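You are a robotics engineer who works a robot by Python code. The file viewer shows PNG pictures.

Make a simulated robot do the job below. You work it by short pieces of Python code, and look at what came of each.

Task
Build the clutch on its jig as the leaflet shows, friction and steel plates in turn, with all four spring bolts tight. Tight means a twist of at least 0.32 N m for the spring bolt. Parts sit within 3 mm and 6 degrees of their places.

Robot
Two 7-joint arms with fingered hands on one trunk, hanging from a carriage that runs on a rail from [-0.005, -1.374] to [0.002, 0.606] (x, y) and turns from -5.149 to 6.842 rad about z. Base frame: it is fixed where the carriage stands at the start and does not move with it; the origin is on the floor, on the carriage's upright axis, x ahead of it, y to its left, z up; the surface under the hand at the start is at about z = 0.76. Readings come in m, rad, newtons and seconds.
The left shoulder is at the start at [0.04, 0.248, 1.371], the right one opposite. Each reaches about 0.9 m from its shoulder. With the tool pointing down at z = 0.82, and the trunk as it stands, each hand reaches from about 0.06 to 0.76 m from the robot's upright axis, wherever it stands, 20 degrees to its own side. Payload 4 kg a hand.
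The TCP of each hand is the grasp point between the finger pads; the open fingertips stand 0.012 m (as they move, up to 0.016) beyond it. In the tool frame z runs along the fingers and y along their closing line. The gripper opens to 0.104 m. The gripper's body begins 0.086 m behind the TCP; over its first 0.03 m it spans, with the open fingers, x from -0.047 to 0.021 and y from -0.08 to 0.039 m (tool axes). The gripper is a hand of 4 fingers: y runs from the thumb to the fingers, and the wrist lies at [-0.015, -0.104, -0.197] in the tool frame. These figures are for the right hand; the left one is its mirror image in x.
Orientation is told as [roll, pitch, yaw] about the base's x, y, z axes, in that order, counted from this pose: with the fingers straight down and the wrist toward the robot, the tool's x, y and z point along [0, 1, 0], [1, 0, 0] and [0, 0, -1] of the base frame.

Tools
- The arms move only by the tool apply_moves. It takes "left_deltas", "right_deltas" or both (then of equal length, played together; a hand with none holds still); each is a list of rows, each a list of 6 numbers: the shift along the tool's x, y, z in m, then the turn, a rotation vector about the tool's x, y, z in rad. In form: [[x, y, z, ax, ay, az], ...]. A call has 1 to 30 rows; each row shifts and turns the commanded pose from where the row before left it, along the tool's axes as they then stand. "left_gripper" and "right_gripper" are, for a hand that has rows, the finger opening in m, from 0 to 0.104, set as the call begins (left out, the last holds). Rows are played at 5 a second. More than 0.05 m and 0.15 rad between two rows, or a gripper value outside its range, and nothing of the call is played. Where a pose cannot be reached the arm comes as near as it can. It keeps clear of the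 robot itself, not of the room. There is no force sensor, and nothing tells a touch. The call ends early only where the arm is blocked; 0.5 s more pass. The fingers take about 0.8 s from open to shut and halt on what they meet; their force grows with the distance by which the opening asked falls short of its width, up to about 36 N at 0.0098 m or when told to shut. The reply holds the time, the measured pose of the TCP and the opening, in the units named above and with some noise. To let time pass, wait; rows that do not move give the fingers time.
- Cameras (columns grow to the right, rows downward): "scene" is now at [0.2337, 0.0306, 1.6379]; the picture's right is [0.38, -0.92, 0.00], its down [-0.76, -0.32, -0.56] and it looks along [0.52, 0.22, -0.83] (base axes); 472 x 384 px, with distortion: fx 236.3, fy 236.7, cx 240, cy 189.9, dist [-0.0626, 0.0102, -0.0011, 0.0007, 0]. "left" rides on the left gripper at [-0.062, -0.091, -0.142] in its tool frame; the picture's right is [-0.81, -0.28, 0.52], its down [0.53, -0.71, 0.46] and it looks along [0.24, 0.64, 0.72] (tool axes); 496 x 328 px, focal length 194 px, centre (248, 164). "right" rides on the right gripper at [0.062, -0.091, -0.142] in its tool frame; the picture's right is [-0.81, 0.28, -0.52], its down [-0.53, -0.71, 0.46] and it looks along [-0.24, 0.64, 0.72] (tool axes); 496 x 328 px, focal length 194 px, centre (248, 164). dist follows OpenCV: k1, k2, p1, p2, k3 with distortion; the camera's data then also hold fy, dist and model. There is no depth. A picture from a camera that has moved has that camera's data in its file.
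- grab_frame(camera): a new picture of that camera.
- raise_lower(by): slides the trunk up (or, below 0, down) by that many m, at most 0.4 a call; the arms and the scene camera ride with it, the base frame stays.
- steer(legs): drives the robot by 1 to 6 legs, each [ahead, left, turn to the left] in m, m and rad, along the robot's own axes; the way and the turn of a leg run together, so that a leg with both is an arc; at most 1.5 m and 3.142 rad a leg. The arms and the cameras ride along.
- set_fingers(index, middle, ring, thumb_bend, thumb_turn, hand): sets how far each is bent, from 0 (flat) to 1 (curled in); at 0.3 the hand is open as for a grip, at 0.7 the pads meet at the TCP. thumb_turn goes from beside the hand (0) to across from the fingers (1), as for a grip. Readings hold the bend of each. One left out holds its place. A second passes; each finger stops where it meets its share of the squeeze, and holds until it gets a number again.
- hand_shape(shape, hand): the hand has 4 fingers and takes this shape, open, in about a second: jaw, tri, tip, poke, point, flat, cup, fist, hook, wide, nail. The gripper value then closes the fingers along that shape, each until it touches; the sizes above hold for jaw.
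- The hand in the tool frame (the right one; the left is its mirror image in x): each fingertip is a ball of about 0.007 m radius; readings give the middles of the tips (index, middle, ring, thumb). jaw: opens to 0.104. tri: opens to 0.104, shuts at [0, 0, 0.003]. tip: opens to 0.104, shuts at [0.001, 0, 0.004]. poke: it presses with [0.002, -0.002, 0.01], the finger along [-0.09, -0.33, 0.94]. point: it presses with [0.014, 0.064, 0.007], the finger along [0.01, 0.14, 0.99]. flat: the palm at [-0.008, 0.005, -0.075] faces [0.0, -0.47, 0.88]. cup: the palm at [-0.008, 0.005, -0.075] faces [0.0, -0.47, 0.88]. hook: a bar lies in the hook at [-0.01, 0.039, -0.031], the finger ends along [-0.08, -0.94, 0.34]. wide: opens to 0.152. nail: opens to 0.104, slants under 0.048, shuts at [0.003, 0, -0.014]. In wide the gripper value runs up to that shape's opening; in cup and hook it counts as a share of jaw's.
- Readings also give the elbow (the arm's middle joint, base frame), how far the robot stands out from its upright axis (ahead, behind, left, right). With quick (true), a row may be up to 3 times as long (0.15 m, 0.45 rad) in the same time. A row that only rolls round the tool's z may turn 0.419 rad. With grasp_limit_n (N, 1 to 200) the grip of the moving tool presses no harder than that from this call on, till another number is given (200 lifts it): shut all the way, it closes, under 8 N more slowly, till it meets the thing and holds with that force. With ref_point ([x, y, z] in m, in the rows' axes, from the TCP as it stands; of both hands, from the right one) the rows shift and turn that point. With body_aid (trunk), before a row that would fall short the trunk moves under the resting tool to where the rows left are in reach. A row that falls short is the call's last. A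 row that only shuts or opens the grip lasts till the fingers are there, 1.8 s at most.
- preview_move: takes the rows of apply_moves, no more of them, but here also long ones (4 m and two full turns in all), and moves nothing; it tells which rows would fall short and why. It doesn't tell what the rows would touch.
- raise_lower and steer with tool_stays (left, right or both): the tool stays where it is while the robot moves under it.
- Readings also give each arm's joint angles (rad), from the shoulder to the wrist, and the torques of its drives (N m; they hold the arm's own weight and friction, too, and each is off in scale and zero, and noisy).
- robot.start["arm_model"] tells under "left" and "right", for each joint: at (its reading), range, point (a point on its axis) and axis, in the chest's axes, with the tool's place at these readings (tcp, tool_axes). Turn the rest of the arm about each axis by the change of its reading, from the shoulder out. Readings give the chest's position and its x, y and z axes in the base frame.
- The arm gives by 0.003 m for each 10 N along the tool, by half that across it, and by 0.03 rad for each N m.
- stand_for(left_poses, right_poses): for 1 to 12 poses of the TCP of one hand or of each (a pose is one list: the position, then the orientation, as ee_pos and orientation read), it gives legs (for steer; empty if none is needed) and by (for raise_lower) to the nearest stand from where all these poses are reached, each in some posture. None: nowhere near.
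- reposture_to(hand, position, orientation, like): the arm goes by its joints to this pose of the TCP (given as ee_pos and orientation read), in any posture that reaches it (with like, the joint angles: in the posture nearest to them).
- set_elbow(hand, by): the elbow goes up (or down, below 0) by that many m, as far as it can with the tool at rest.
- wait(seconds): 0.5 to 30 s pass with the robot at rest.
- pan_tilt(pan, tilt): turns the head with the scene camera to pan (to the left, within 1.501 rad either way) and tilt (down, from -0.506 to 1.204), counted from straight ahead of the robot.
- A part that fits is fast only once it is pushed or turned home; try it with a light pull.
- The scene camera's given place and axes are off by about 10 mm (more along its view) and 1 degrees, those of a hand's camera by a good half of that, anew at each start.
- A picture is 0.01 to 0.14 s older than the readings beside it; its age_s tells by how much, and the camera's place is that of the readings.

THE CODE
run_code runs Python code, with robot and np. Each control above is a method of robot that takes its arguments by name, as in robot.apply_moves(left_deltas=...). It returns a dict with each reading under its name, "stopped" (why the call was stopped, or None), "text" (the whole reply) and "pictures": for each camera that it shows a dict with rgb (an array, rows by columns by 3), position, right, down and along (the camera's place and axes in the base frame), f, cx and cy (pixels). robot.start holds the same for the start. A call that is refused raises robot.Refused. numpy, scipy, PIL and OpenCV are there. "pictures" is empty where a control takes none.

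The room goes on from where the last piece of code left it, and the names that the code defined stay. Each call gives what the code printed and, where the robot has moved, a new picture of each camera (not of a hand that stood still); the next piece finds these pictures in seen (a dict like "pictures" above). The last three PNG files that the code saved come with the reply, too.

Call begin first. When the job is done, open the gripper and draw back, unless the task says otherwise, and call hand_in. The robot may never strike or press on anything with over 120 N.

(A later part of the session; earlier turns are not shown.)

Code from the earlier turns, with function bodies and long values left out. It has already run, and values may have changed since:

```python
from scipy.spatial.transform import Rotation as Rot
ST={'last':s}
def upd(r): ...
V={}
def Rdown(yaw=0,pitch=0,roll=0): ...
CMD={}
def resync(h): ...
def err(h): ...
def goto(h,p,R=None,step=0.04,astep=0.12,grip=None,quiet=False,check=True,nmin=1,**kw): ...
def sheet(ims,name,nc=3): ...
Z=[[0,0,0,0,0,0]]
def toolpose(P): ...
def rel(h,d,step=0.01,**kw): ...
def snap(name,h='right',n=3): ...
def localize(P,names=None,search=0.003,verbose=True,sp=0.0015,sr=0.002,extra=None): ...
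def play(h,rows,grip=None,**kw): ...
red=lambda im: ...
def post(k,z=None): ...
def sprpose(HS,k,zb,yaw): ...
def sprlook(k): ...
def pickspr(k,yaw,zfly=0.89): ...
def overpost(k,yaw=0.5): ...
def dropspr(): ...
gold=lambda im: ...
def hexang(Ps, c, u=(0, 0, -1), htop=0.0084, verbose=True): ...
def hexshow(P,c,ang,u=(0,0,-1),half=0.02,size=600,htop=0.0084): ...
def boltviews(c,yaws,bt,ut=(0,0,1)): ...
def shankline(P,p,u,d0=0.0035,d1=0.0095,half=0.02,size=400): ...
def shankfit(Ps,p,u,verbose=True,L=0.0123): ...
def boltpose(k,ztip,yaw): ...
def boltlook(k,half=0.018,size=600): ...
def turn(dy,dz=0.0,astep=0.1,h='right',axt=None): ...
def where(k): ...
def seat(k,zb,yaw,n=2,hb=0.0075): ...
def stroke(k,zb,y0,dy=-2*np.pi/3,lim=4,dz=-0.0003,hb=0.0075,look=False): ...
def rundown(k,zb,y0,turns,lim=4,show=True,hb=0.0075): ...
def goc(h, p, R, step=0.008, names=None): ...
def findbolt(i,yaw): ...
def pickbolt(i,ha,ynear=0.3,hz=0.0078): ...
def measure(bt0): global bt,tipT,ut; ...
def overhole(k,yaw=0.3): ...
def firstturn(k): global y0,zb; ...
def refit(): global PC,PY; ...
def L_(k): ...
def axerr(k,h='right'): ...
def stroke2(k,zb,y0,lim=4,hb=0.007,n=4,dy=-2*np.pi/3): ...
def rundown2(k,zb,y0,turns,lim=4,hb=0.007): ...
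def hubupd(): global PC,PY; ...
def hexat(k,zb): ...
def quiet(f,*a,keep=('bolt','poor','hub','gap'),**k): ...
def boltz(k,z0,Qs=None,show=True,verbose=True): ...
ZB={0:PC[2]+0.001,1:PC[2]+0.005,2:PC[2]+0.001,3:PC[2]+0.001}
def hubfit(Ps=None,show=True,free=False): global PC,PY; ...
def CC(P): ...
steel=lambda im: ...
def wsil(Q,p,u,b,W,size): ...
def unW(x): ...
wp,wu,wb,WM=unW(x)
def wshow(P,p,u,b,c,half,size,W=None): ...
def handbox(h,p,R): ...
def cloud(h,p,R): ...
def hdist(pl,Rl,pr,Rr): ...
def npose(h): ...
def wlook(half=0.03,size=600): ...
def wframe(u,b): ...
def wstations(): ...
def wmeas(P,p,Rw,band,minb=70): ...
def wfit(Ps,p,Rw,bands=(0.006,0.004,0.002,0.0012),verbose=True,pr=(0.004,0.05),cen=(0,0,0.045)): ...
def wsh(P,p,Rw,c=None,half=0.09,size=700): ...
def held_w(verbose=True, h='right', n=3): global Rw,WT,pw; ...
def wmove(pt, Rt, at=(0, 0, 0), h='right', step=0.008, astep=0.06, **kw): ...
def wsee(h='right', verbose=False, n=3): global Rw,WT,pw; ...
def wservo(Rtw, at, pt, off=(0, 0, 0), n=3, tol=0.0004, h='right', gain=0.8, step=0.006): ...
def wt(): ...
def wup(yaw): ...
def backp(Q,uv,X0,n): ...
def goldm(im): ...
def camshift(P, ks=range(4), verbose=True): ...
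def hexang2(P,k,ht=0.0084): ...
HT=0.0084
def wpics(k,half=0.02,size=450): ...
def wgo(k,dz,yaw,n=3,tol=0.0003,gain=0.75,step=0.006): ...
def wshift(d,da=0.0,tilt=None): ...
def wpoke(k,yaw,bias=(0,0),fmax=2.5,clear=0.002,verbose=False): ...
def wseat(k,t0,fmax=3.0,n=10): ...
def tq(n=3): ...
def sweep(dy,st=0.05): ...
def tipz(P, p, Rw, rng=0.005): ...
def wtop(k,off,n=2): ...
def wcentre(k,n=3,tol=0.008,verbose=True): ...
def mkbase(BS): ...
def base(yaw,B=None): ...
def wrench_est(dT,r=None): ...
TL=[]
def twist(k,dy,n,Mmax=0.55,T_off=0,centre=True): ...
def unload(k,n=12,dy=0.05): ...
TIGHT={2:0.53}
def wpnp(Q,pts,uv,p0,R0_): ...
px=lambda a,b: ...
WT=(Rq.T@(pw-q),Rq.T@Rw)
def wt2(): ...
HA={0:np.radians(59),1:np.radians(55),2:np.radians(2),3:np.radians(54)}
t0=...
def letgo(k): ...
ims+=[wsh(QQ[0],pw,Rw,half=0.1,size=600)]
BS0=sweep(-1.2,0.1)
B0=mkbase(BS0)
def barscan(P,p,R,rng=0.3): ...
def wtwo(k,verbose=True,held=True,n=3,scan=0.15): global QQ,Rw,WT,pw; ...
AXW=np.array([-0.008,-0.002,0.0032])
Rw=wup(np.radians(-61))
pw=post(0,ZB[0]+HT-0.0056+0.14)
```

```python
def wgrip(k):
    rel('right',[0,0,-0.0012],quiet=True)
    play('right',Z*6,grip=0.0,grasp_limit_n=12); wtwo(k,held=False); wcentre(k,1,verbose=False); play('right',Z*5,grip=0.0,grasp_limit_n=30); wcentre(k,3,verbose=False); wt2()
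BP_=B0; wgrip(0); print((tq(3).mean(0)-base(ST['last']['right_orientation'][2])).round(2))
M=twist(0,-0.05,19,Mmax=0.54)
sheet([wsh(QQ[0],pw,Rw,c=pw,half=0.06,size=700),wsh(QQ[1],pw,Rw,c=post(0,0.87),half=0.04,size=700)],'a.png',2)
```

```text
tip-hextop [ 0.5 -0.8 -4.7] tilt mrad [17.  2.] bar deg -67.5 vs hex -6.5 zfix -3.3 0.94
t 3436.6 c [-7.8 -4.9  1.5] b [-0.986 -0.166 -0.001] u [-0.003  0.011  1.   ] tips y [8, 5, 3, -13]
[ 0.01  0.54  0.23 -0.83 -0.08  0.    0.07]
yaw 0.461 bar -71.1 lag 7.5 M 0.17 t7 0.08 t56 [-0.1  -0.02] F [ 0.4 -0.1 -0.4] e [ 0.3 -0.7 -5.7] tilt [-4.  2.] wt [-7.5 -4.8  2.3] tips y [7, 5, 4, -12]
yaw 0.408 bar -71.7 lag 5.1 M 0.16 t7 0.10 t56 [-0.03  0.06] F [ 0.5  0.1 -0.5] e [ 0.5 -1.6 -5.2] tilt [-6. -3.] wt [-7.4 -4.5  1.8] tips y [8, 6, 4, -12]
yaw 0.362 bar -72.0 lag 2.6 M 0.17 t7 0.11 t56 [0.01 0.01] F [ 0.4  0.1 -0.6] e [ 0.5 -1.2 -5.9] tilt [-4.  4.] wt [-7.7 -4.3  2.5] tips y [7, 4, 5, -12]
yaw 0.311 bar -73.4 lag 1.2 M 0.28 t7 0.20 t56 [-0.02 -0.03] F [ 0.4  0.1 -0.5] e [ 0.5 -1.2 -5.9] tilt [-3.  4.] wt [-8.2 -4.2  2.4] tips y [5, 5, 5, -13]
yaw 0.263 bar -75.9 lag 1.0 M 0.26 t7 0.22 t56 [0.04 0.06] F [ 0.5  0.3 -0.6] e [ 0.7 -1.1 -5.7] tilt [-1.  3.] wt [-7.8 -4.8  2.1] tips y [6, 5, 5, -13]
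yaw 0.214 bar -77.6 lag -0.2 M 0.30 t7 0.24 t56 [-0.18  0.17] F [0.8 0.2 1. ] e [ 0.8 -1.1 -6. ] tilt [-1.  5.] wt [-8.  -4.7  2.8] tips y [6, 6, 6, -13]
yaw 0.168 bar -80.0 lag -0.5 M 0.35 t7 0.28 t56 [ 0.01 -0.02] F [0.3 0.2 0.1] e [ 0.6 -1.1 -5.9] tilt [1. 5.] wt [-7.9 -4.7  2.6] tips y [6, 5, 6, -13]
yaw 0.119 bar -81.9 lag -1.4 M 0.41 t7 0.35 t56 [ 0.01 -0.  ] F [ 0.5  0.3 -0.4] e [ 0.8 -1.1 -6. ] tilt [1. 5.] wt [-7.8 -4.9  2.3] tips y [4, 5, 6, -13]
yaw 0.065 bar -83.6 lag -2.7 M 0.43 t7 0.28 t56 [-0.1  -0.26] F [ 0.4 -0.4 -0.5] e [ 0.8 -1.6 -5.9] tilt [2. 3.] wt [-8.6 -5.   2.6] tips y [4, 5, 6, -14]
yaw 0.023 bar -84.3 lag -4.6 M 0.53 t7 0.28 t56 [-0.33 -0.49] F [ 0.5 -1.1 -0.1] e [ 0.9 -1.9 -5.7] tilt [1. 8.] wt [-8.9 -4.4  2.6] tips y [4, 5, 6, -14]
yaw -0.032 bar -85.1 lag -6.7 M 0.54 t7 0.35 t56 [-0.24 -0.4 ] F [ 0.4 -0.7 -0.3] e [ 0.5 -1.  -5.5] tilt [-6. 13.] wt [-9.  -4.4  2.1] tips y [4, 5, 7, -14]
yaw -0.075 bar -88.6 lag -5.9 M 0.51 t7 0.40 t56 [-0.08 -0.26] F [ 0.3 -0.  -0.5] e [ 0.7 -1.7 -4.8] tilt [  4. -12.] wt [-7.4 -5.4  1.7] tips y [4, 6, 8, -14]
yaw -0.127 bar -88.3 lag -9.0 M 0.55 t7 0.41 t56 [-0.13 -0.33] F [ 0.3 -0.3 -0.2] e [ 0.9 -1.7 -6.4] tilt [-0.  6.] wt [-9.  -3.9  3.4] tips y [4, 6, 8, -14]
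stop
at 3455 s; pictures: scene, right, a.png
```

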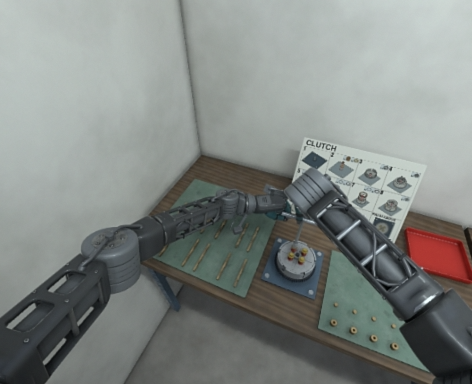

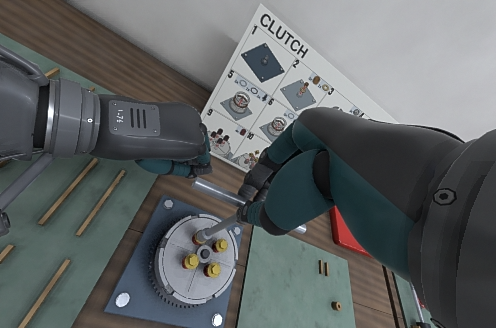

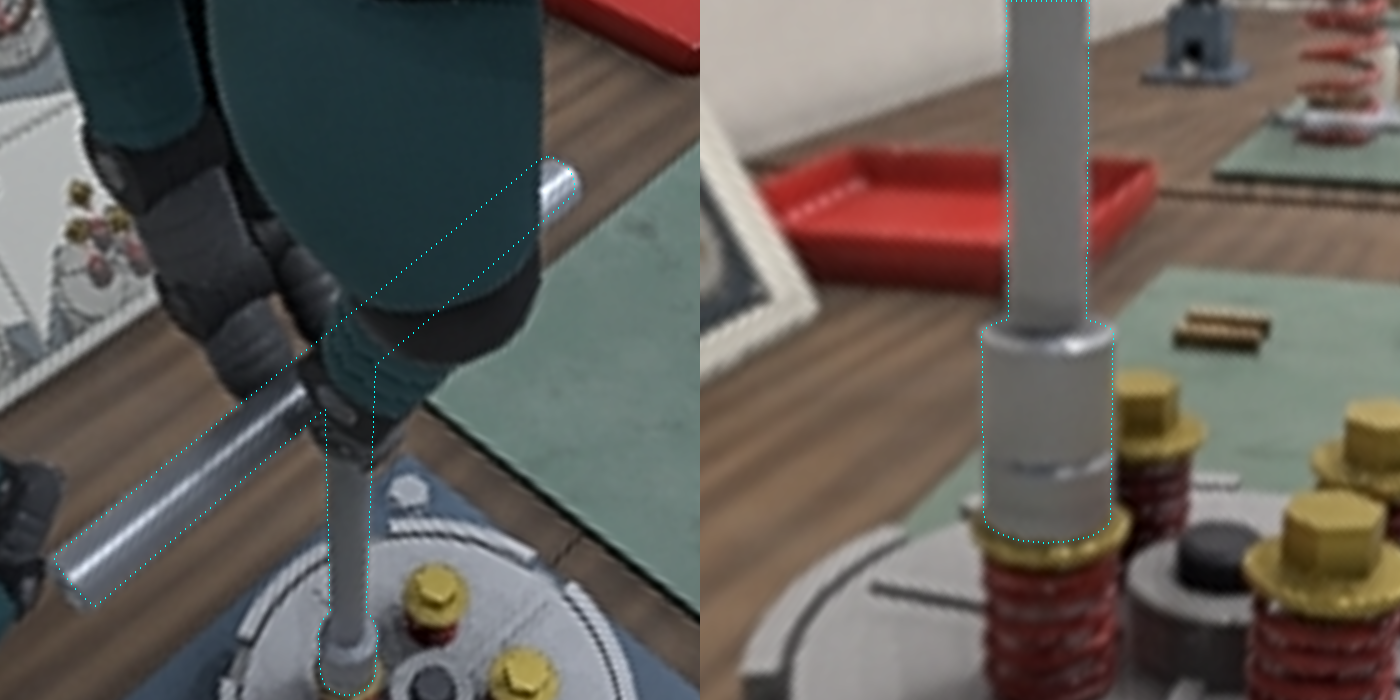

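```python
M=twist(0,-0.045,3,Mmax=0.72); TIGHT[0]=M
print('unload'); 
def unload(k,lag0=1.0):
    for i in range(12):
        M=twist(k,0.06,1,Mmax=9)
        if TL[-1][4]<0.09: break
unload(0)
```

```text
yaw -0.172 bar -89.7 lag -10.2 M 0.58 t7 0.46 t56 [ 0.   -0.35] F [-0.1 -0.  -0.1] e [ 0.6 -1.3 -5.3] tilt [-1.  8.] wt [-9.3 -3.6  2.4] tips y [4, 6, 8, -14]
yaw -0.212 bar -91.5 lag -10.8 M 0.60 t7 0.49 t56 [-0.13 -0.29] F [ 0.4 -0.1  0.1] e [ 0.4 -1.1 -5.3] tilt [-6.  9.] wt [-9.  -3.8  2.3] tips y [4, 6, 8, -14]
yaw -0.258 bar -94.0 lag -10.8 M 0.58 t7 0.48 t56 [ 0.01 -0.3 ] F [0.  0.1 0. ] e [ 0.1 -0.5 -5.2] tilt [-4. 10.] wt [-9.  -3.9  2.3] tips y [4, 6, 8, -14]
unload
yaw -0.210 bar -93.7 lag -8.2 M 0.49 t7 0.43 t56 [ 0.04 -0.17] F [0.  0.3 0.2] e [ 0.5 -1.3 -5.2] tilt [-3.  3.] wt [-8.7 -3.7  2.1] tips y [4, 6, 8, -14]
yaw -0.151 bar -93.9 lag -4.6 M 0.42 t7 0.42 t56 [ 0.07 -0.03] F [0.  0.6 0.5] e [ 0.9 -1.8 -5.1] tilt [ 1. -8.] wt [-7.6 -4.2  1.6] tips y [4, 5, 7, -14]
yaw -0.085 bar -94.4 lag -0.6 M 0.34 t7 0.38 t56 [0.2  0.06] F [-0.3  0.9  0.6] e [ 0.5 -1.  -5.2] tilt [  2. -14.] wt [-6.6 -4.5  1.3] tips y [4, 5, 5, -13]
yaw -0.032 bar -92.3 lag 0.4 M 0.29 t7 0.24 t56 [-0.1  -0.04] F [-0.1  0.   1.8] e [ 0.3 -0.6 -5.3] tilt [-3. 10.] wt [-8.9 -3.9  1.5] tips y [6, 5, 5, -13]
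yaw 0.020 bar -94.5 lag 5.6 M 0.15 t7 0.18 t56 [-0.21  0.27] F [-0.2  0.2  4.3] e [ 0.6 -1.6 -4.7] tilt [  7. -17.] wt [-7.3 -4.6  1. ] tips y [7, 5, 4, -11]
yaw 0.084 bar -94.5 lag 9.2 M 0.17 t7 0.14 t56 [-0.04  0.01] F [0.3 0.1 0. ] e [ 0.7 -1.2 -3.6] tilt [ 1. -5.] wt [-7.1 -5.1  1. ] tips y [6, 4, 2, -12]
yaw 0.141 bar -93.3 lag 11.2 M 0.10 t7 0.09 t56 [-0.07  0.12] F [0.3 0.1 0.9] e [ 0.5 -1.3 -4.3] tilt [ 1. -9.] wt [-7.1 -4.9  0.8] tips y [8, 4, 3, -12]
yaw 0.200 bar -93.0 lag 14.5 M 0.07 t7 0.06 t56 [-0.07  0.17] F [0.3 0.1 0.9] e [ 0.4 -1.  -4. ] tilt [ 0. -7.] wt [-7.  -4.9  0.9] tips y [8, 4, 2, -11]
at 3476 s; pictures: scene, right
```

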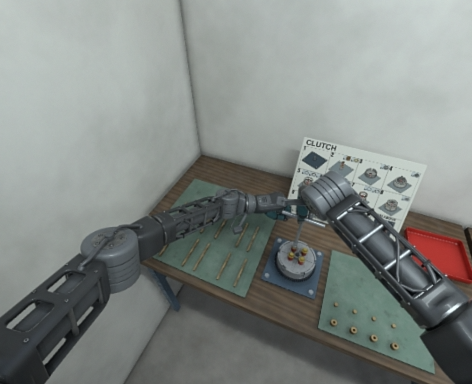

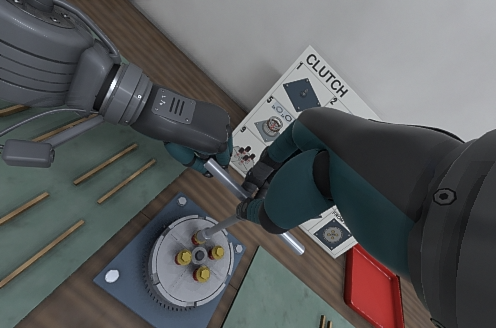

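```python
def letgo(k):
    for lim in (15,6): play('right',Z*3,grip=0.0,grasp_limit_n=lim)
    play('right',Z*8,grip=0.022,grasp_limit_n=5); play('right',Z*3,grip=0.04,grasp_limit_n=200); upd(robot.wait(seconds=1)); return wtwo(k,held=False,scan=0.3)
AXJ=np.array([-0.008,-0.002,0.0032]); AXC=np.array([0.0,-0.001,0.0032])
def regrip(k,shape):
    global AXW
    AXW=AXJ if shape=='jaw' else AXC
    rel('right',[0,0,0.035],step=0.01,quiet=True); upd(robot.hand_shape(shape=shape,hand='right')); play('right',Z*2,grip=0.028,grasp_limit_n=200)
    wtop(k,0.014,n=1); wtop(k,0.0,n=3)
e,ba=letgo(0); HA[0]=ba%(np.pi/3)
regrip(0,'tri'); print((WT[0]*1000).round(1))
play('right',Z*6,grip=0.0,grasp_limit_n=8); wtwo(0,held=False); wt2()
for i in range(2): upd(robot.wait(seconds=3)); wcentre(0,1); wt2()
sheet([wsh(QQ[0],pw,Rw,c=pw,half=0.06,size=700),wsh(QQ[1],pw,Rw,c=post(0,0.87),half=0.04,size=700)],'a.png',2)
```

```text
tip-hextop [ 0.8 -1.2 -6. ] tilt mrad [ 4. -7.] bar deg -89.8 vs hex -28.8 zfix -0.3 0.96
tip-hextop [ 0.3 -0.8 -5.8] tilt mrad [-6. 10.] bar deg -87.7 vs hex 2.1 zfix -3.5 0.92
  d [ -1.2  -8.  -20.7] [  -6.    1. -161.]
tip-hextop [ 0.6 -1.5 -4.9] tilt mrad [  4. -10.] bar deg -90.1 vs hex -0.3 zfix -3.4 0.9
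  d [-1.1  1.6  0.9] [  0.   2. -43.]
tip-hextop [ 0.6 -1.6 -6. ] tilt mrad [  3. -11.] bar deg -89.8 vs hex -0.0 zfix -0.3 0.93
  d [ -1.    1.6 -14.2] [  0.   2. -38.]
tip-hextop [ 0.3 -0.8 -5.2] tilt mrad [ 2. -7.] bar deg -89.5 vs hex 0.3 zfix -3.3 0.93
  d [-0.2  0.4  0.7] [ 2. -5.  6.]
tip-hextop [ 0.4 -1.5 -5.2] tilt mrad [ 1. -8.] bar deg -89.5 vs hex 0.4 zfix -3.4 0.91
  d [ 1.  -0.7 -0.4] [ 0. -1.  7.]
tip-hextop [ 0.4 -1.4 -6. ] tilt mrad [  2. -11.] bar deg -89.8 vs hex 0.0 zfix -0.1 0.91
  d [-0.2 -0.1 -0.9] [-1.  3. -3.]
[-0.1 -1.3  4.1]
tip-hextop [ 0.4 -0.7 -4.8] tilt mrad [20.  5.] bar deg -84.3 vs hex 5.6 zfix -3.7 0.95
t 3492.8 c [-1.3 -4.2  2.6] b [-0.996  0.09   0.001] u [0.003 0.017 1.   ] tips y [5, 8, -7, -14]
tip-hextop [ 0.4 -0.8 -5.9] tilt mrad [21.  5.] bar deg -84.8 vs hex 5.0 zfix -0.2 0.94
tip-hextop [ 0.5 -0.9 -6. ] tilt mrad [ 3. -3.] bar deg -84.2 vs hex 5.7 zfix -0.2 0.92
t 3496.5 c [-0.9 -3.9  3.5] b [-0.996  0.092 -0.005] u [-0.005 -0.     1.   ] tips y [5, 8, -4, -14]
tip-hextop [ 0.5 -0.8 -6. ] tilt mrad [ 0. -3.] bar deg -84.2 vs hex 5.6 zfix -0.4 0.93
t 3499.5 c [-0.8 -3.9  3.7] b [-0.996  0.09  -0.004] u [-0.004 -0.002  1.   ] tips y [6, 8, -4, -14]
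at 3500 s; pictures: scene, right, a.png
```

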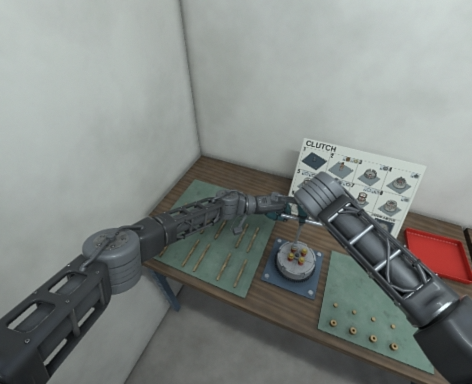

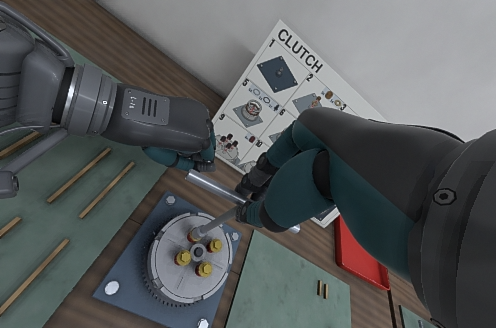

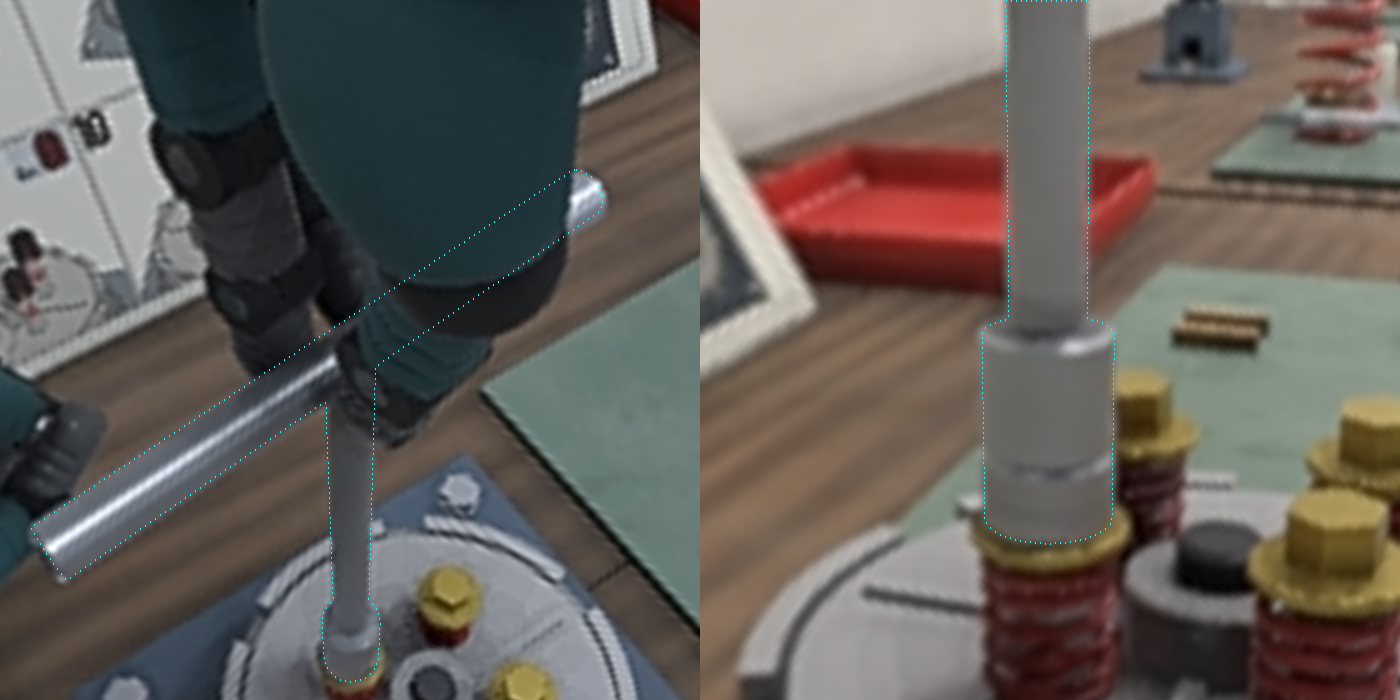

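```python
for i in range(3):
    rel('right',[0,0,0.0025],step=0.00125,quiet=True); e,ba=wtwo(0); wt2()
rel('right',[0,0,0.003],step=0.0015,quiet=True)
for i in range(2): upd(robot.wait(seconds=3)); wtwo(0); wt2()
sheet(wpics(0)+[wsh(QQ[0],pw,Rw,half=0.1,size=450)],'a.png',3)
```

```text
tip-hextop [ 0.6 -0.6 -5.7] tilt mrad [-1. -1.] bar deg -84.3 vs hex 5.5 zfix -3.1 0.95
t 3500.2 c [-0.8 -3.3  4. ] b [-0.996  0.089 -0.002] u [-0.002 -0.003  1.   ] tips y [6, 8, -4, -14]
tip-hextop [ 0.4 -0.6 -4.4] tilt mrad [-4. -2.] bar deg -84.1 vs hex 5.7 zfix -0.4 0.96
t 3500.9 c [-0.8 -3.2  4.9] b [-0.996  0.092 -0.003] u [-0.003 -0.006  1.   ] tips y [6, 8, -4, -12]
tip-hextop [ 0.6 -0.7 -1.7] tilt mrad [-9. -5.] bar deg -83.6 vs hex 6.2 zfix -0.5 0.92
t 3501.8 c [-0.8 -2.6  5.2] b [-0.995  0.1   -0.005] u [-0.006 -0.011  1.   ] tips y [8, 8, -4, -12]
tip-hextop [ 4.3  5.9 -0.1] tilt mrad [16. 54.] bar deg -81.2 vs hex 8.7 zfix 0.4 0.84
t 3505.7 c [-2.6 -2.2  7.9] b [-0.989  0.143  0.049] u [0.052 0.013 0.999] tips y [6, 10, -4, -13]
tip-hextop [4.4 6.8 0.6] tilt mrad [22. 53.] bar deg -82.5 vs hex 7.4 zfix 0.5 0.72
t 3508.7 c [-1.5 -2.9  7. ] b [-0.992  0.12   0.048] u [0.051 0.019 0.999] tips y [6, 9, -4, -14]
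at 3509 s; pictures: scene, right, a.png
```

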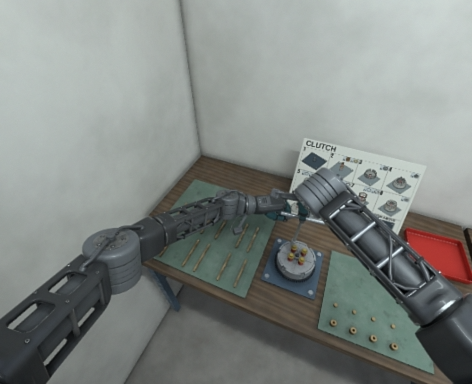

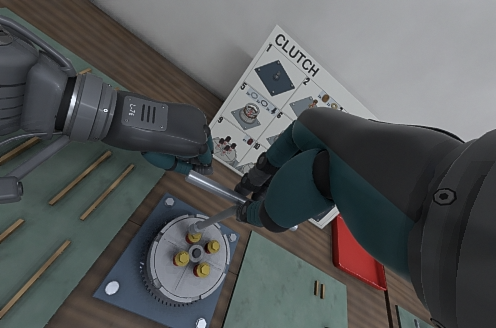

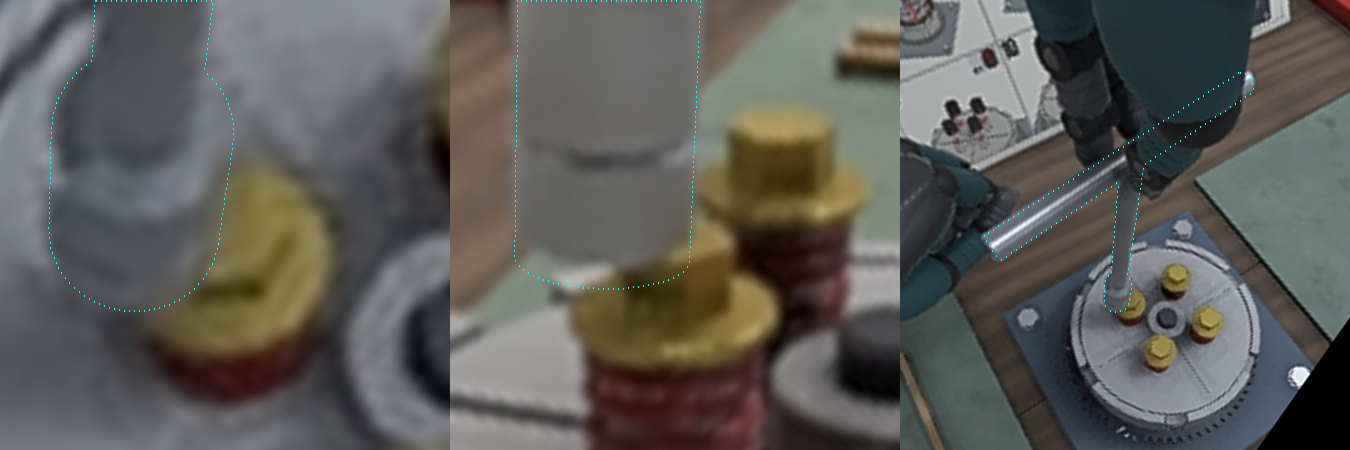

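```python
pw=pw+[0,0,0.0018]; WT=(WT[0]-[0,0,0.0018],WT[1])
k=1; HA[1]=np.radians(54); yw=HA[1]-2*np.pi/3
wmove(post(1,ZB[1]+HT+0.004),wup(yw),at=(0,0,0.14),step=0.006,astep=0.05); wtwo(1); wt2(); ims=[]
for tr in range(3):
    e,t0=wpoke(1,yw); ims+=wpics(1); wt2()
    if e[2]<-0.0015: break
if e[2]<-0.0015: e=wseat(1,t0,n=7,fmax=2.2); ims+=wpics(1); wt2()
sheet(ims,'a.png',4)
```

```text
tip-hextop [-1.7  1.1  3.8] tilt mrad [-9.  9.] bar deg -65.0 vs hex 1.0 zfix 0.2 0.8
t 3510.5 c [-1.7 -3.3  4.9] b [-0.988  0.139  0.063] u [0.067 0.02  0.998] tips y [6, 9, -4, -14]
[-1.7  1.5  4.2]1 [-1.8  1.6  3.7]-0 [1.1 1.6 1.6]0 [ 1.3 -1.2  2.5]1 [-1.2  2.1  2.3]1 [ 0.5 -0.4  2.4]1 [ 0.3 -0.1  2. ]1 | down [ 0.3 -0.2  1.7]1 [-0.4  1.3  0.7]1 [-0.3  1.1  0.6]1 [-0.2  0.4  0.3]0 F [-0.8 -0.2  2.8]
t 3515.8 c [-1.9 -3.6  4.6] b [-0.986  0.143  0.087] u [0.091 0.025 0.996] tips y [5, 9, -4, -14]
[-0.2  0.7  0.4]1 [-0.1  0.4  0.2]0 [ 0.1 -0.1  1.5]0 | down [-0.3 -0.6  2.1]1 [-0.3 -0.5  2.1]0 [-0.3 -0.3 -0.1]1 [ 0.1 -0.6 -0.2]1 [ 0.3 -0.7 -0.3]1 [ 0.6 -2.2 -2.3]6 F [-1.6 -0.9  1.9]
t 3519.1 c [-0.1 -3.1  5.1] b [-0.969  0.242  0.053] u [0.061 0.025 0.998] tips y [5, 9, -4, -14]
  F [-1.6 -0.9  1.9] tip-hextop [ 0.4 -1.3 -3.3] tilt mrad [5. 0.] bar deg -65.7 vs hex 0.3 zfix -0.4 0.99
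  F [-1.4 -0.8  1.7] tip-hextop [ 0.5 -1.1 -3.8] tilt mrad [7. 1.] bar deg -65.5 vs hex 0.5 zfix -0.3 0.98
  F [-1.4 -0.5  1.2] tip-hextop [ 0.3 -0.8 -5.5] tilt mrad [8. 2.] bar deg -64.9 vs hex 1.1 zfix -3.4 0.98
  F [-1.  -0.4  1.5] tip-hextop [ 0.4 -1.1 -5.8] tilt mrad [ 8. -1.] bar deg -65.2 vs hex 0.8 zfix -0.3 0.98
  F [-1.4 -0.6  3.5] tip-hextop [ 0.5 -1.4 -6.2] tilt mrad [ 8. -2.] bar deg -64.7 vs hex 1.3 zfix -0.2 0.98
t 3521.4 c [-1.7 -3.   4.7] b [-0.985  0.158  0.071] u [0.076 0.029 0.997] tips y [5, 9, -4, -14]
at 3521 s; pictures: scene, right, a.png
```

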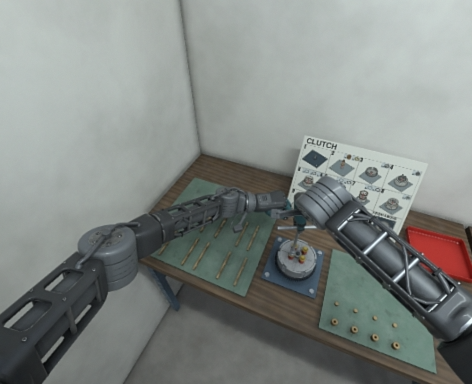

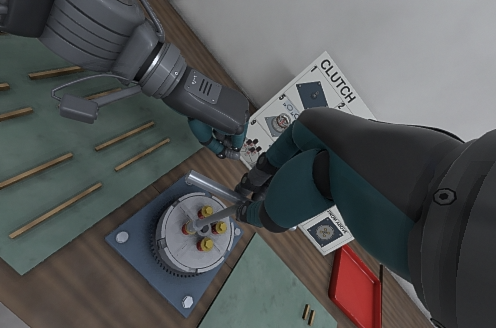

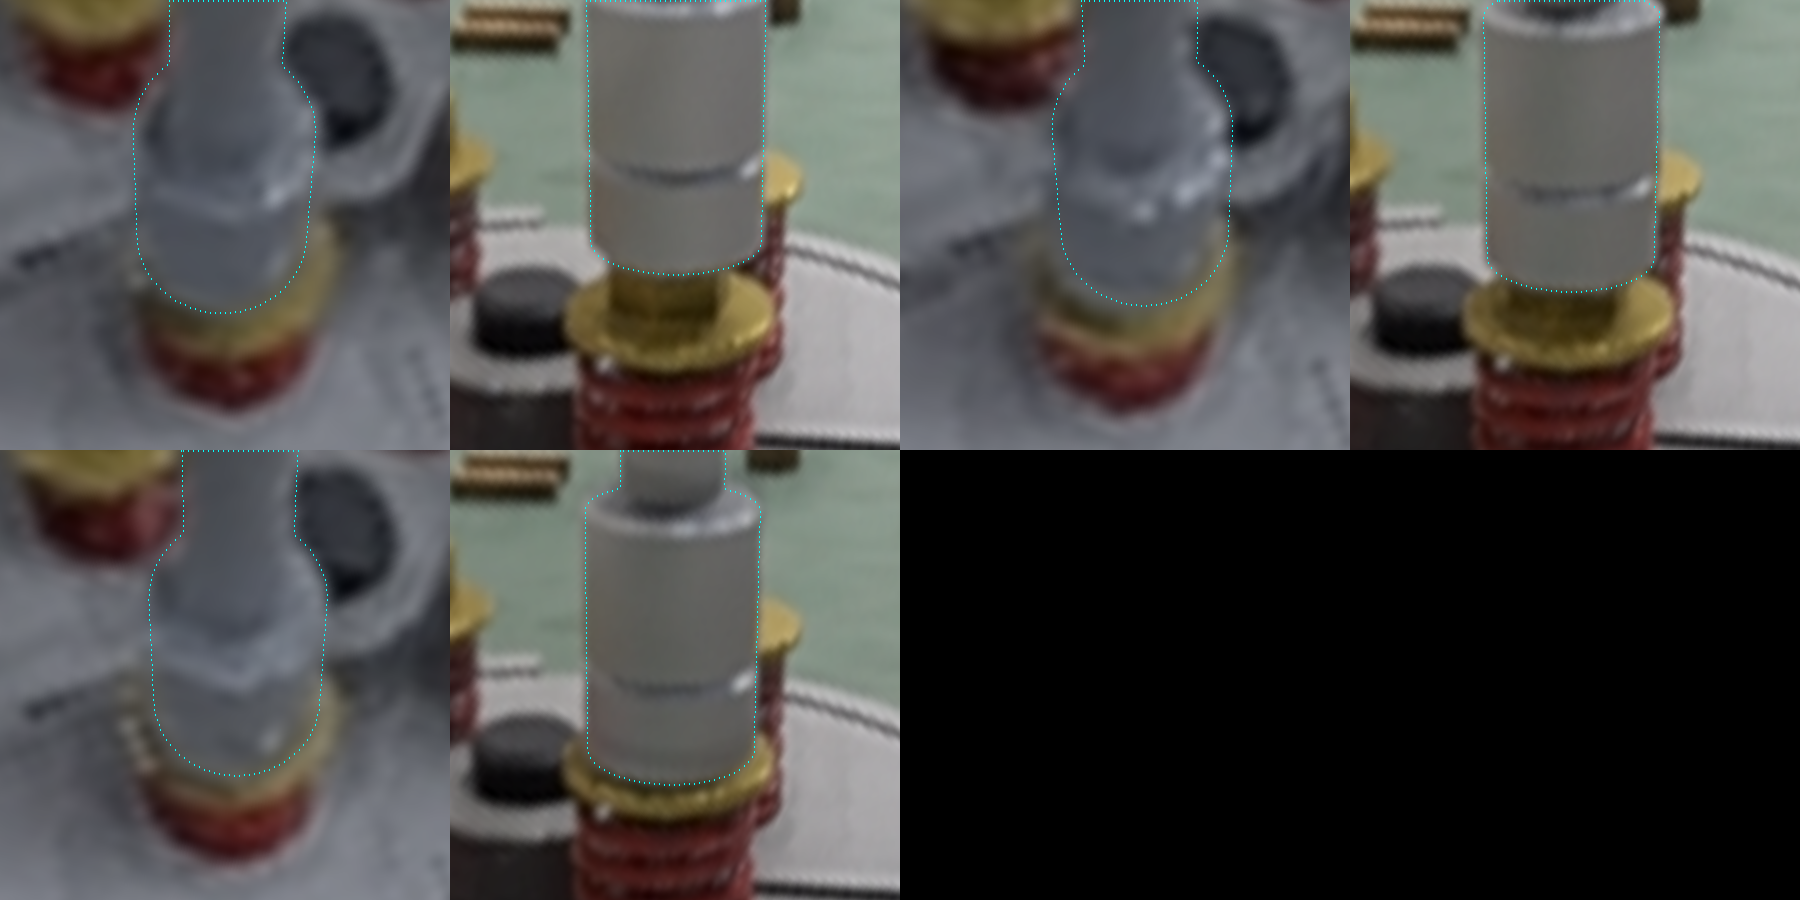

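```python
def letgo2(k):
    rel('right',[0,0,0.0008],quiet=True); play('right',Z*8,grip=0.022,grasp_limit_n=5); play('right',Z*3,grip=0.04,grasp_limit_n=200); upd(robot.wait(seconds=1)); return wtwo(k,held=False,scan=0.3)
def prep(k):
    global AXW,BP_
    e,ba=letgo2(k); AXW=AXJ; rel('right',[0,0,0.035],step=0.01,quiet=True); upd(robot.hand_shape(shape='jaw',hand='right')); play('right',Z*2,grip=0.028,grasp_limit_n=200); resync('right')
    y_=ba+np.pi/2; goto('right',pw+[0,0,0.035]-Rdown(y_+0.1)@AXW,Rdown(y_+0.1),step=0.01,quiet=True)
    BP_=mkbase(sweep(-1.1,0.1)); turn(1.0,axt=AXW,astep=0.12); print(err('right'))
    wtop(k,0.014,n=1); wtop(k,0.0,n=3); print((WT[0]*1000).round(1))
prep(1)
sheet([wsh(QQ[0],pw,Rw,c=pw,half=0.06,size=600),wsh(QQ[1],pw,Rw,c=post(1,0.87),half=0.04,size=600)],'a.png',2)
```

```text
tip-hextop [ 0.4 -1.  -6.3] tilt mrad [-2.  5.] bar deg -65.5 vs hex 0.5 zfix -3.3 0.98
(array([ 3.12326954,  0.77616794, -0.88463413]), array([ 0.91079842,  0.41285237, -3.16677159]))
tip-hextop [ 0.2 -1.8 -6.1] tilt mrad [  3. -13.] bar deg -65.7 vs hex 0.3 zfix -3.4 0.97
  d [ -3.1   1.  -19.9] [-0. -2.  2.]
tip-hextop [ 0.3 -1.3 -5.9] tilt mrad [ 3. -1.] bar deg -65.8 vs hex 0.2 zfix -3.4 0.97
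  d [ 1.2 -2.2 -0.7] [-2. -1. -7.]
tip-hextop [ 0.2 -1.3 -5.8] tilt mrad [ 3. -0.] bar deg -65.9 vs hex 0.1 zfix -3.4 0.96
  d [  1.1  -2.1 -14.6] [-2. -1. -9.]
tip-hextop [ 0.3 -0.6 -5.5] tilt mrad [ 4. -1.] bar deg -65.7 vs hex 0.3 zfix -3.4 0.97
  d [-0.4  0.5  1.1] [-1. -1.  4.]
tip-hextop [ 0.4 -0.7 -5.7] tilt mrad [3. 1.] bar deg -65.7 vs hex 0.3 zfix -3.4 0.97
  d [-0.3  0.2  0.8] [-1. -1.  4.]
tip-hextop [ 0.3 -1.  -5.8] tilt mrad [ 4. -0.] bar deg -65.8 vs hex 0.2 zfix -3.4 0.96
  d [ 0.4 -0.1  0.2] [-2.  0.  1.]
[-8.2 -1.7  2.9]
at 3547 s; pictures: scene, right, a.png
```

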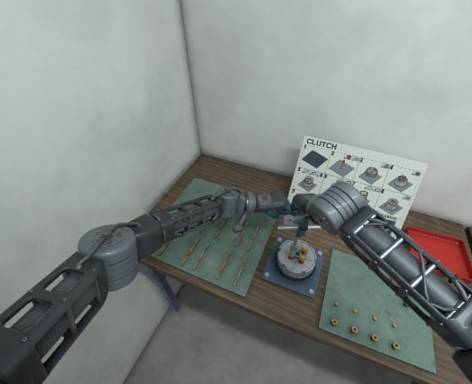

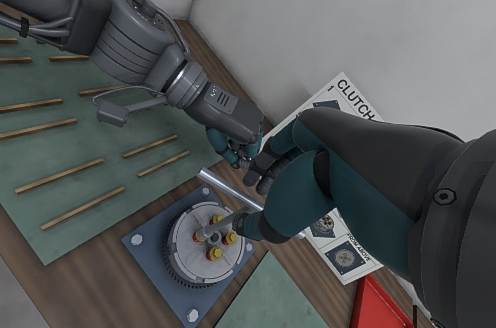

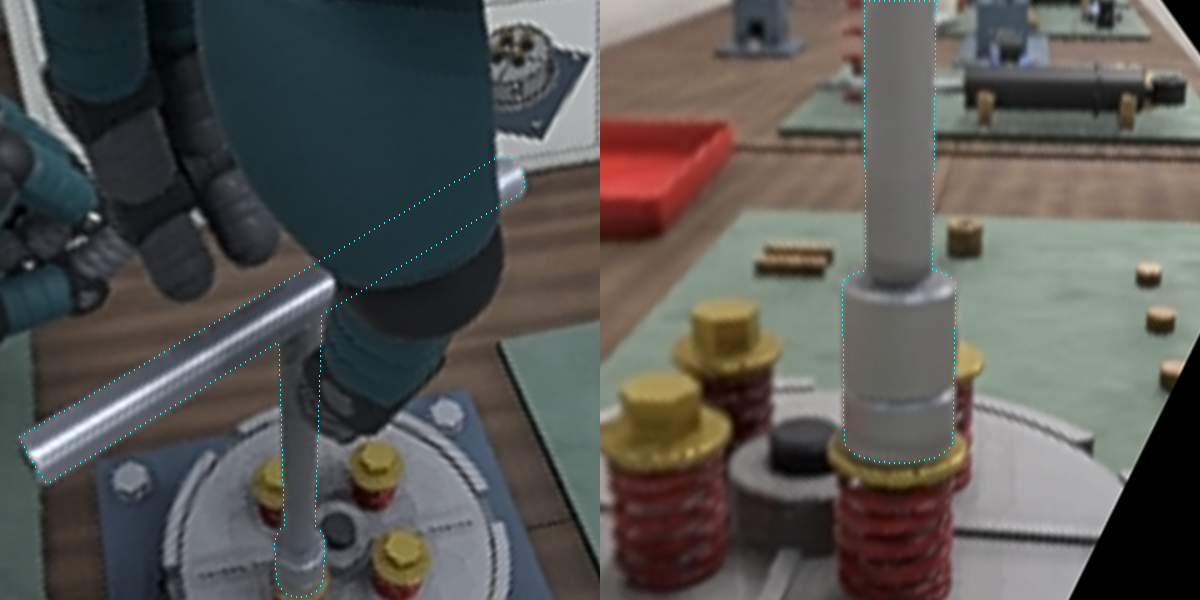

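```python
wgrip(1); print((tq(3).mean(0)-base(ST['last']['right_orientation'][2])).round(2))
M=twist(1,-0.05,18,Mmax=0.58)
sheet([wsh(QQ[0],pw,Rw,c=pw,half=0.06,size=600),wsh(QQ[1],pw,Rw,c=post(1,0.87),half=0.04,size=600)],'a.png',2)
```

```text
tip-hextop [ 0.7 -0.9 -5.9] tilt mrad [19.  3.] bar deg -70.9 vs hex -4.9 zfix -3.2 0.99
t 3552.4 c [-7.2 -3.4  2.4] b [-0.993 -0.117 -0.   ] u [-0. -0.  1.] tips y [8, 6, 5, -11]
[ 0.76 -0.47  0.66 -0.15 -0.03  0.1   0.08]
yaw 0.380 bar -73.3 lag 4.9 M 0.13 t7 0.15 t56 [-0.08  0.25] F [0.  0.3 2.4] e [ 0.7 -0.7 -5.8] tilt [ 4. -2.] wt [-7.2 -3.6  2.6] tips y [8, 6, 5, -11]
yaw 0.330 bar -75.0 lag 3.8 M 0.19 t7 0.17 t56 [-0.16  0.29] F [0.2 0.1 3.3] e [ 0.9 -0.9 -5.9] tilt [ 1. -3.] wt [-7.2 -3.3  2.9] tips y [8, 6, 5, -11]
yaw 0.281 bar -77.8 lag 3.8 M 0.25 t7 0.13 t56 [-0.33  0.01] F [ 0.3 -0.6  3. ] e [ 1.1 -0.9 -6. ] tilt [4. 9.] wt [-9.3 -3.4  2.6] tips y [8, 7, 5, -10]
yaw 0.232 bar -78.9 lag 2.2 M 0.27 t7 0.20 t56 [-0.32  0.06] F [ 0.5 -0.2  2.4] e [ 0.8 -1.3 -6.1] tilt [-7.  5.] wt [-9.  -3.   2.7] tips y [7, 7, 7, -11]
yaw 0.186 bar -79.0 lag -0.3 M 0.28 t7 0.21 t56 [-0.22  0.07] F [ 0.4 -0.1  2.1] e [ 0.9 -0.6 -5.9] tilt [-3.  9.] wt [-9.4 -2.9  2.8] tips y [8, 8, 7, -11]
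yaw 0.139 bar -79.6 lag -2.5 M 0.28 t7 0.30 t56 [-0.2   0.25] F [0.6 0.6 2.1] e [ 0.9 -0.3 -5.4] tilt [-3.  2.] wt [-8.6 -2.9  2.3] tips y [7, 8, 8, -11]
yaw 0.083 bar -81.1 lag -4.1 M 0.34 t7 0.35 t56 [-0.22  0.2 ] F [0.5 0.5 2.2] e [ 1.  -0.4 -5.9] tilt [-2.  3.] wt [-8.4 -2.9  2.7] tips y [6, 8, 9, -12]
yaw 0.039 bar -83.0 lag -4.8 M 0.38 t7 0.30 t56 [-0.31 -0.02] F [ 0.5 -0.1  2.3] e [ 0.9 -0.7 -4.9] tilt [-3.  7.] wt [-8.9 -3.1  1.6] tips y [6, 8, 9, -12]
yaw -0.011 bar -84.6 lag -6.0 M 0.44 t7 0.39 t56 [-0.29 -0.  ] F [0.5 0.1 2.2] e [ 0.9 -0.8 -5.9] tilt [-4.  5.] wt [-8.9 -2.8  2.6] tips y [6, 8, 9, -12]
yaw -0.061 bar -86.1 lag -7.4 M 0.43 t7 0.41 t56 [-0.32  0.07] F [0.7 0.3 2.2] e [ 0.7 -0.3 -5.6] tilt [-5.  2.] wt [-8.6 -2.8  2.1] tips y [6, 8, 10, -11]
yaw -0.112 bar -87.2 lag -9.3 M 0.46 t7 0.40 t56 [-0.4  -0.02] F [0.6 0.  2.7] e [ 0.9 -0.3 -5.6] tilt [-6.  7.] wt [-8.8 -2.3  1.9] tips y [6, 9, 10, -12]
yaw -0.162 bar -88.2 lag -11.1 M 0.51 t7 0.46 t56 [-0.39 -0.03] F [0.7 0.1 2.5] e [ 0.9 -0.8 -5. ] tilt [-6.  6.] wt [-9.1 -1.9  1.2] tips y [6, 8, 10, -12]
yaw -0.206 bar -91.1 lag -10.7 M 0.61 t7 0.48 t56 [-0.67 -0.22] F [ 0.9 -0.5  3.9] e [ 0.9 -0.  -5.6] tilt [-8. 12.] wt [-9.2 -2.6  1.9] tips y [6, 8, 10, -13]
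stop
at 3572 s; pictures: scene, right, a.png
```

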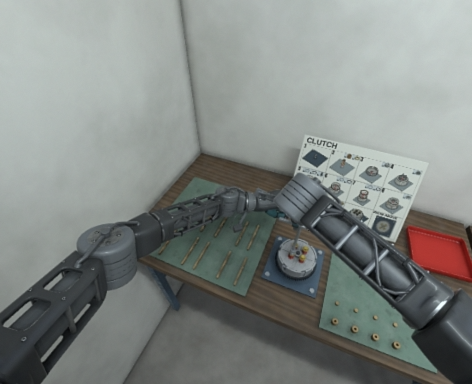

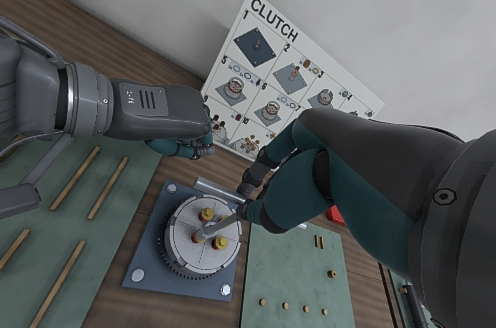

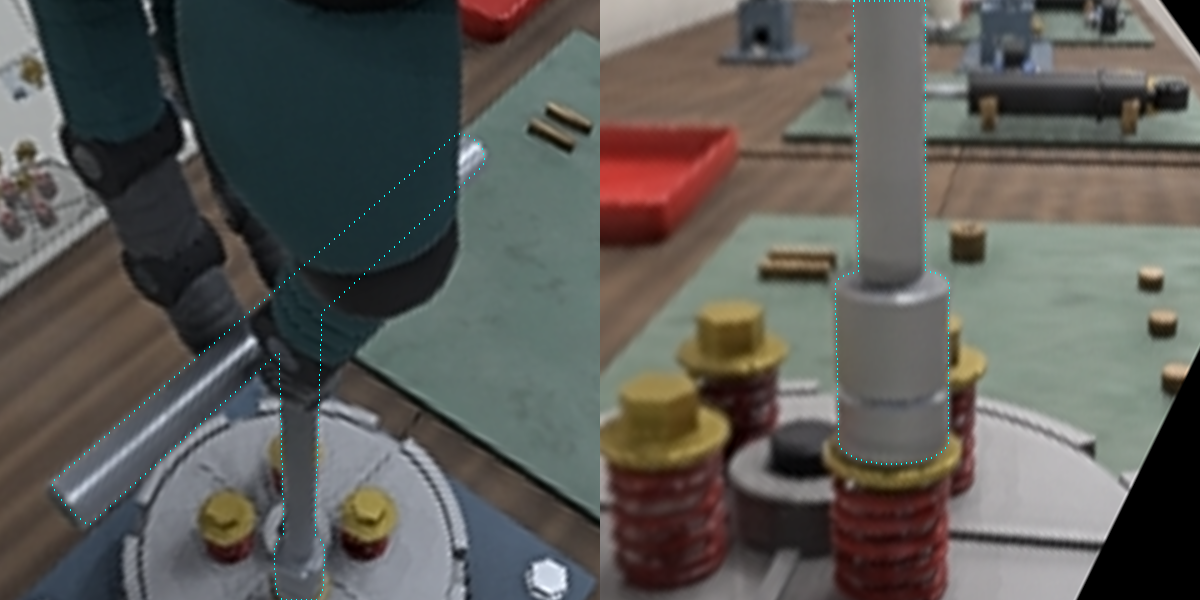

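```python
M=twist(1,-0.045,2,Mmax=0.72); TIGHT[1]=M
def unload(k):
    for i in range(12):
        twist(k,0.07,1,Mmax=9)
        if TL[-1][4]<0.16: break
print('unload'); unload(1); e,ba=letgo(1); HA[1]=ba%(np.pi/3)
AXC=np.array([0.0,-0.002,0.002]); regrip(1,'tri'); print((WT[0]*1000).round(1))
play('right',Z*6,grip=0.0,grasp_limit_n=9); wtwo(1,held=False); wt2()
upd(robot.wait(seconds=3)); wcentre(1,2); wt2(); ims=[]; hubfit(QQ[:1]); h_=[hexang2(P_,3) for P_ in QQ]; print(np.degrees(h_))
ims+=[hexshow(P_,post(3,ZB[3]),a_,size=450,half=0.013) for P_,a_ in zip(QQ,h_)]+[wsh(QQ[0],pw,Rw,c=pw,half=0.06,size=450)]; sheet(ims,'a.png',4)
```

```text
yaw -0.253 bar -89.9 lag -14.6 M 0.48 t7 0.49 t56 [-0.37  0.06] F [0.7 0.5 2.6] e [ 0.6  2.4 -4.8] tilt [-14.  24.] wt [-7.3 -1.6  1.2] tips y [6, 9, 12, -12]
yaw -0.295 bar -91.0 lag -16.1 M 0.52 t7 0.63 t56 [-0.22  0.25] F [0.5 1.4 3. ] e [ 0.5  2.9 -4.5] tilt [-7. 19.] wt [-7.8 -2.   1.2] tips y [6, 9, 13, -12]
unload
yaw -0.232 bar -91.2 lag -12.1 M 0.35 t7 0.50 t56 [-0.03  0.36] F [0.  1.6 2.8] e [ 0.6  1.4 -4.9] tilt [1. 2.] wt [-7.7 -2.1  1.5] tips y [6, 10, 12, -12]
yaw -0.165 bar -85.7 lag -13.8 M 0.34 t7 0.40 t56 [0.01 0.18] F [0.1 1.  1.4] e [ 0.3  2.6 -4.4] tilt [-7. -2.] wt [-7.  -1.3  2.5] tips y [7, 9, 10, -12]
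yaw -0.096 bar -92.2 lag -3.3 M 0.24 t7 0.33 t56 [0.15 0.2 ] F [0.1 1.2 0. ] e [ 0.7 -0.4 -4.7] tilt [  2. -35.] wt [-6.3 -2.2  2.5] tips y [9, 10, 8, -12]
yaw -0.031 bar -90.1 lag -1.6 M 0.13 t7 0.13 t56 [0.07 0.02] F [ 0.2  0.3 -0.8] e [ 0.7 -0.3 -4.8] tilt [ -5. -17.] wt [-7.9 -2.5  2.3] tips y [8, 8, 8, -10]
tip-hextop [ 0.9 -1.5 -5.6] tilt mrad [  5. -18.] bar deg -91.1 vs hex -25.1 zfix -3.5 0.99
tip-hextop [ 0.9 -0.4 -5.7] tilt mrad [-0.  1.] bar deg -90.0 vs hex 1.1 zfix -3.4 0.98
  d [ -0.7 -11.  -20.9] [ 5.  4. 33.]
tip-hextop [ 0.8 -0.6 -5.8] tilt mrad [ 1. -8.] bar deg -89.9 vs hex 1.2 zfix -3.4 0.97
  d [0.5 1.9 0.3] [-4.  4.  7.]
tip-hextop [ 0.8 -1.3 -6.4] tilt mrad [  1. -12.] bar deg -90.4 vs hex 0.7 zfix -3.5 0.98
  d [  0.3   1.8 -14.2] [-3.  3. -2.]
tip-hextop [ 0.9 -0.4 -5.7] tilt mrad [ 4. -6.] bar deg -90.3 vs hex 0.8 zfix -0.3 0.98
  d [-0.  -0.   0.5] [-1. -6.  0.]
[-0.  -2.   1.6]
tip-hextop [ 0.8 -0.9 -5.8] tilt mrad [-1.  0.] bar deg -89.4 vs hex 1.7 zfix -0.1 0.99
t 3601.9 c [-0.1 -1.9  1.6] b [-1.     0.017 -0.   ] u [-0.     0.005  1.   ] tips y [9, 10, -5, -12]
tip-hextop [ 0.9 -0.6 -5.2] tilt mrad [-1. -0.] bar deg -89.3 vs hex 1.7 zfix -0.2 0.99
t 3604.9 c [-0.2 -2.4  1.7] b [-1.     0.017 -0.001] u [-0.001  0.004  1.   ] tips y [9, 9, -4, -12]
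hub turned deg -0.9 PY -3.3 [0.6649 0.4034 0.8456]
[52. 52.]
at 3605 s; pictures: scene, right, a.png
```

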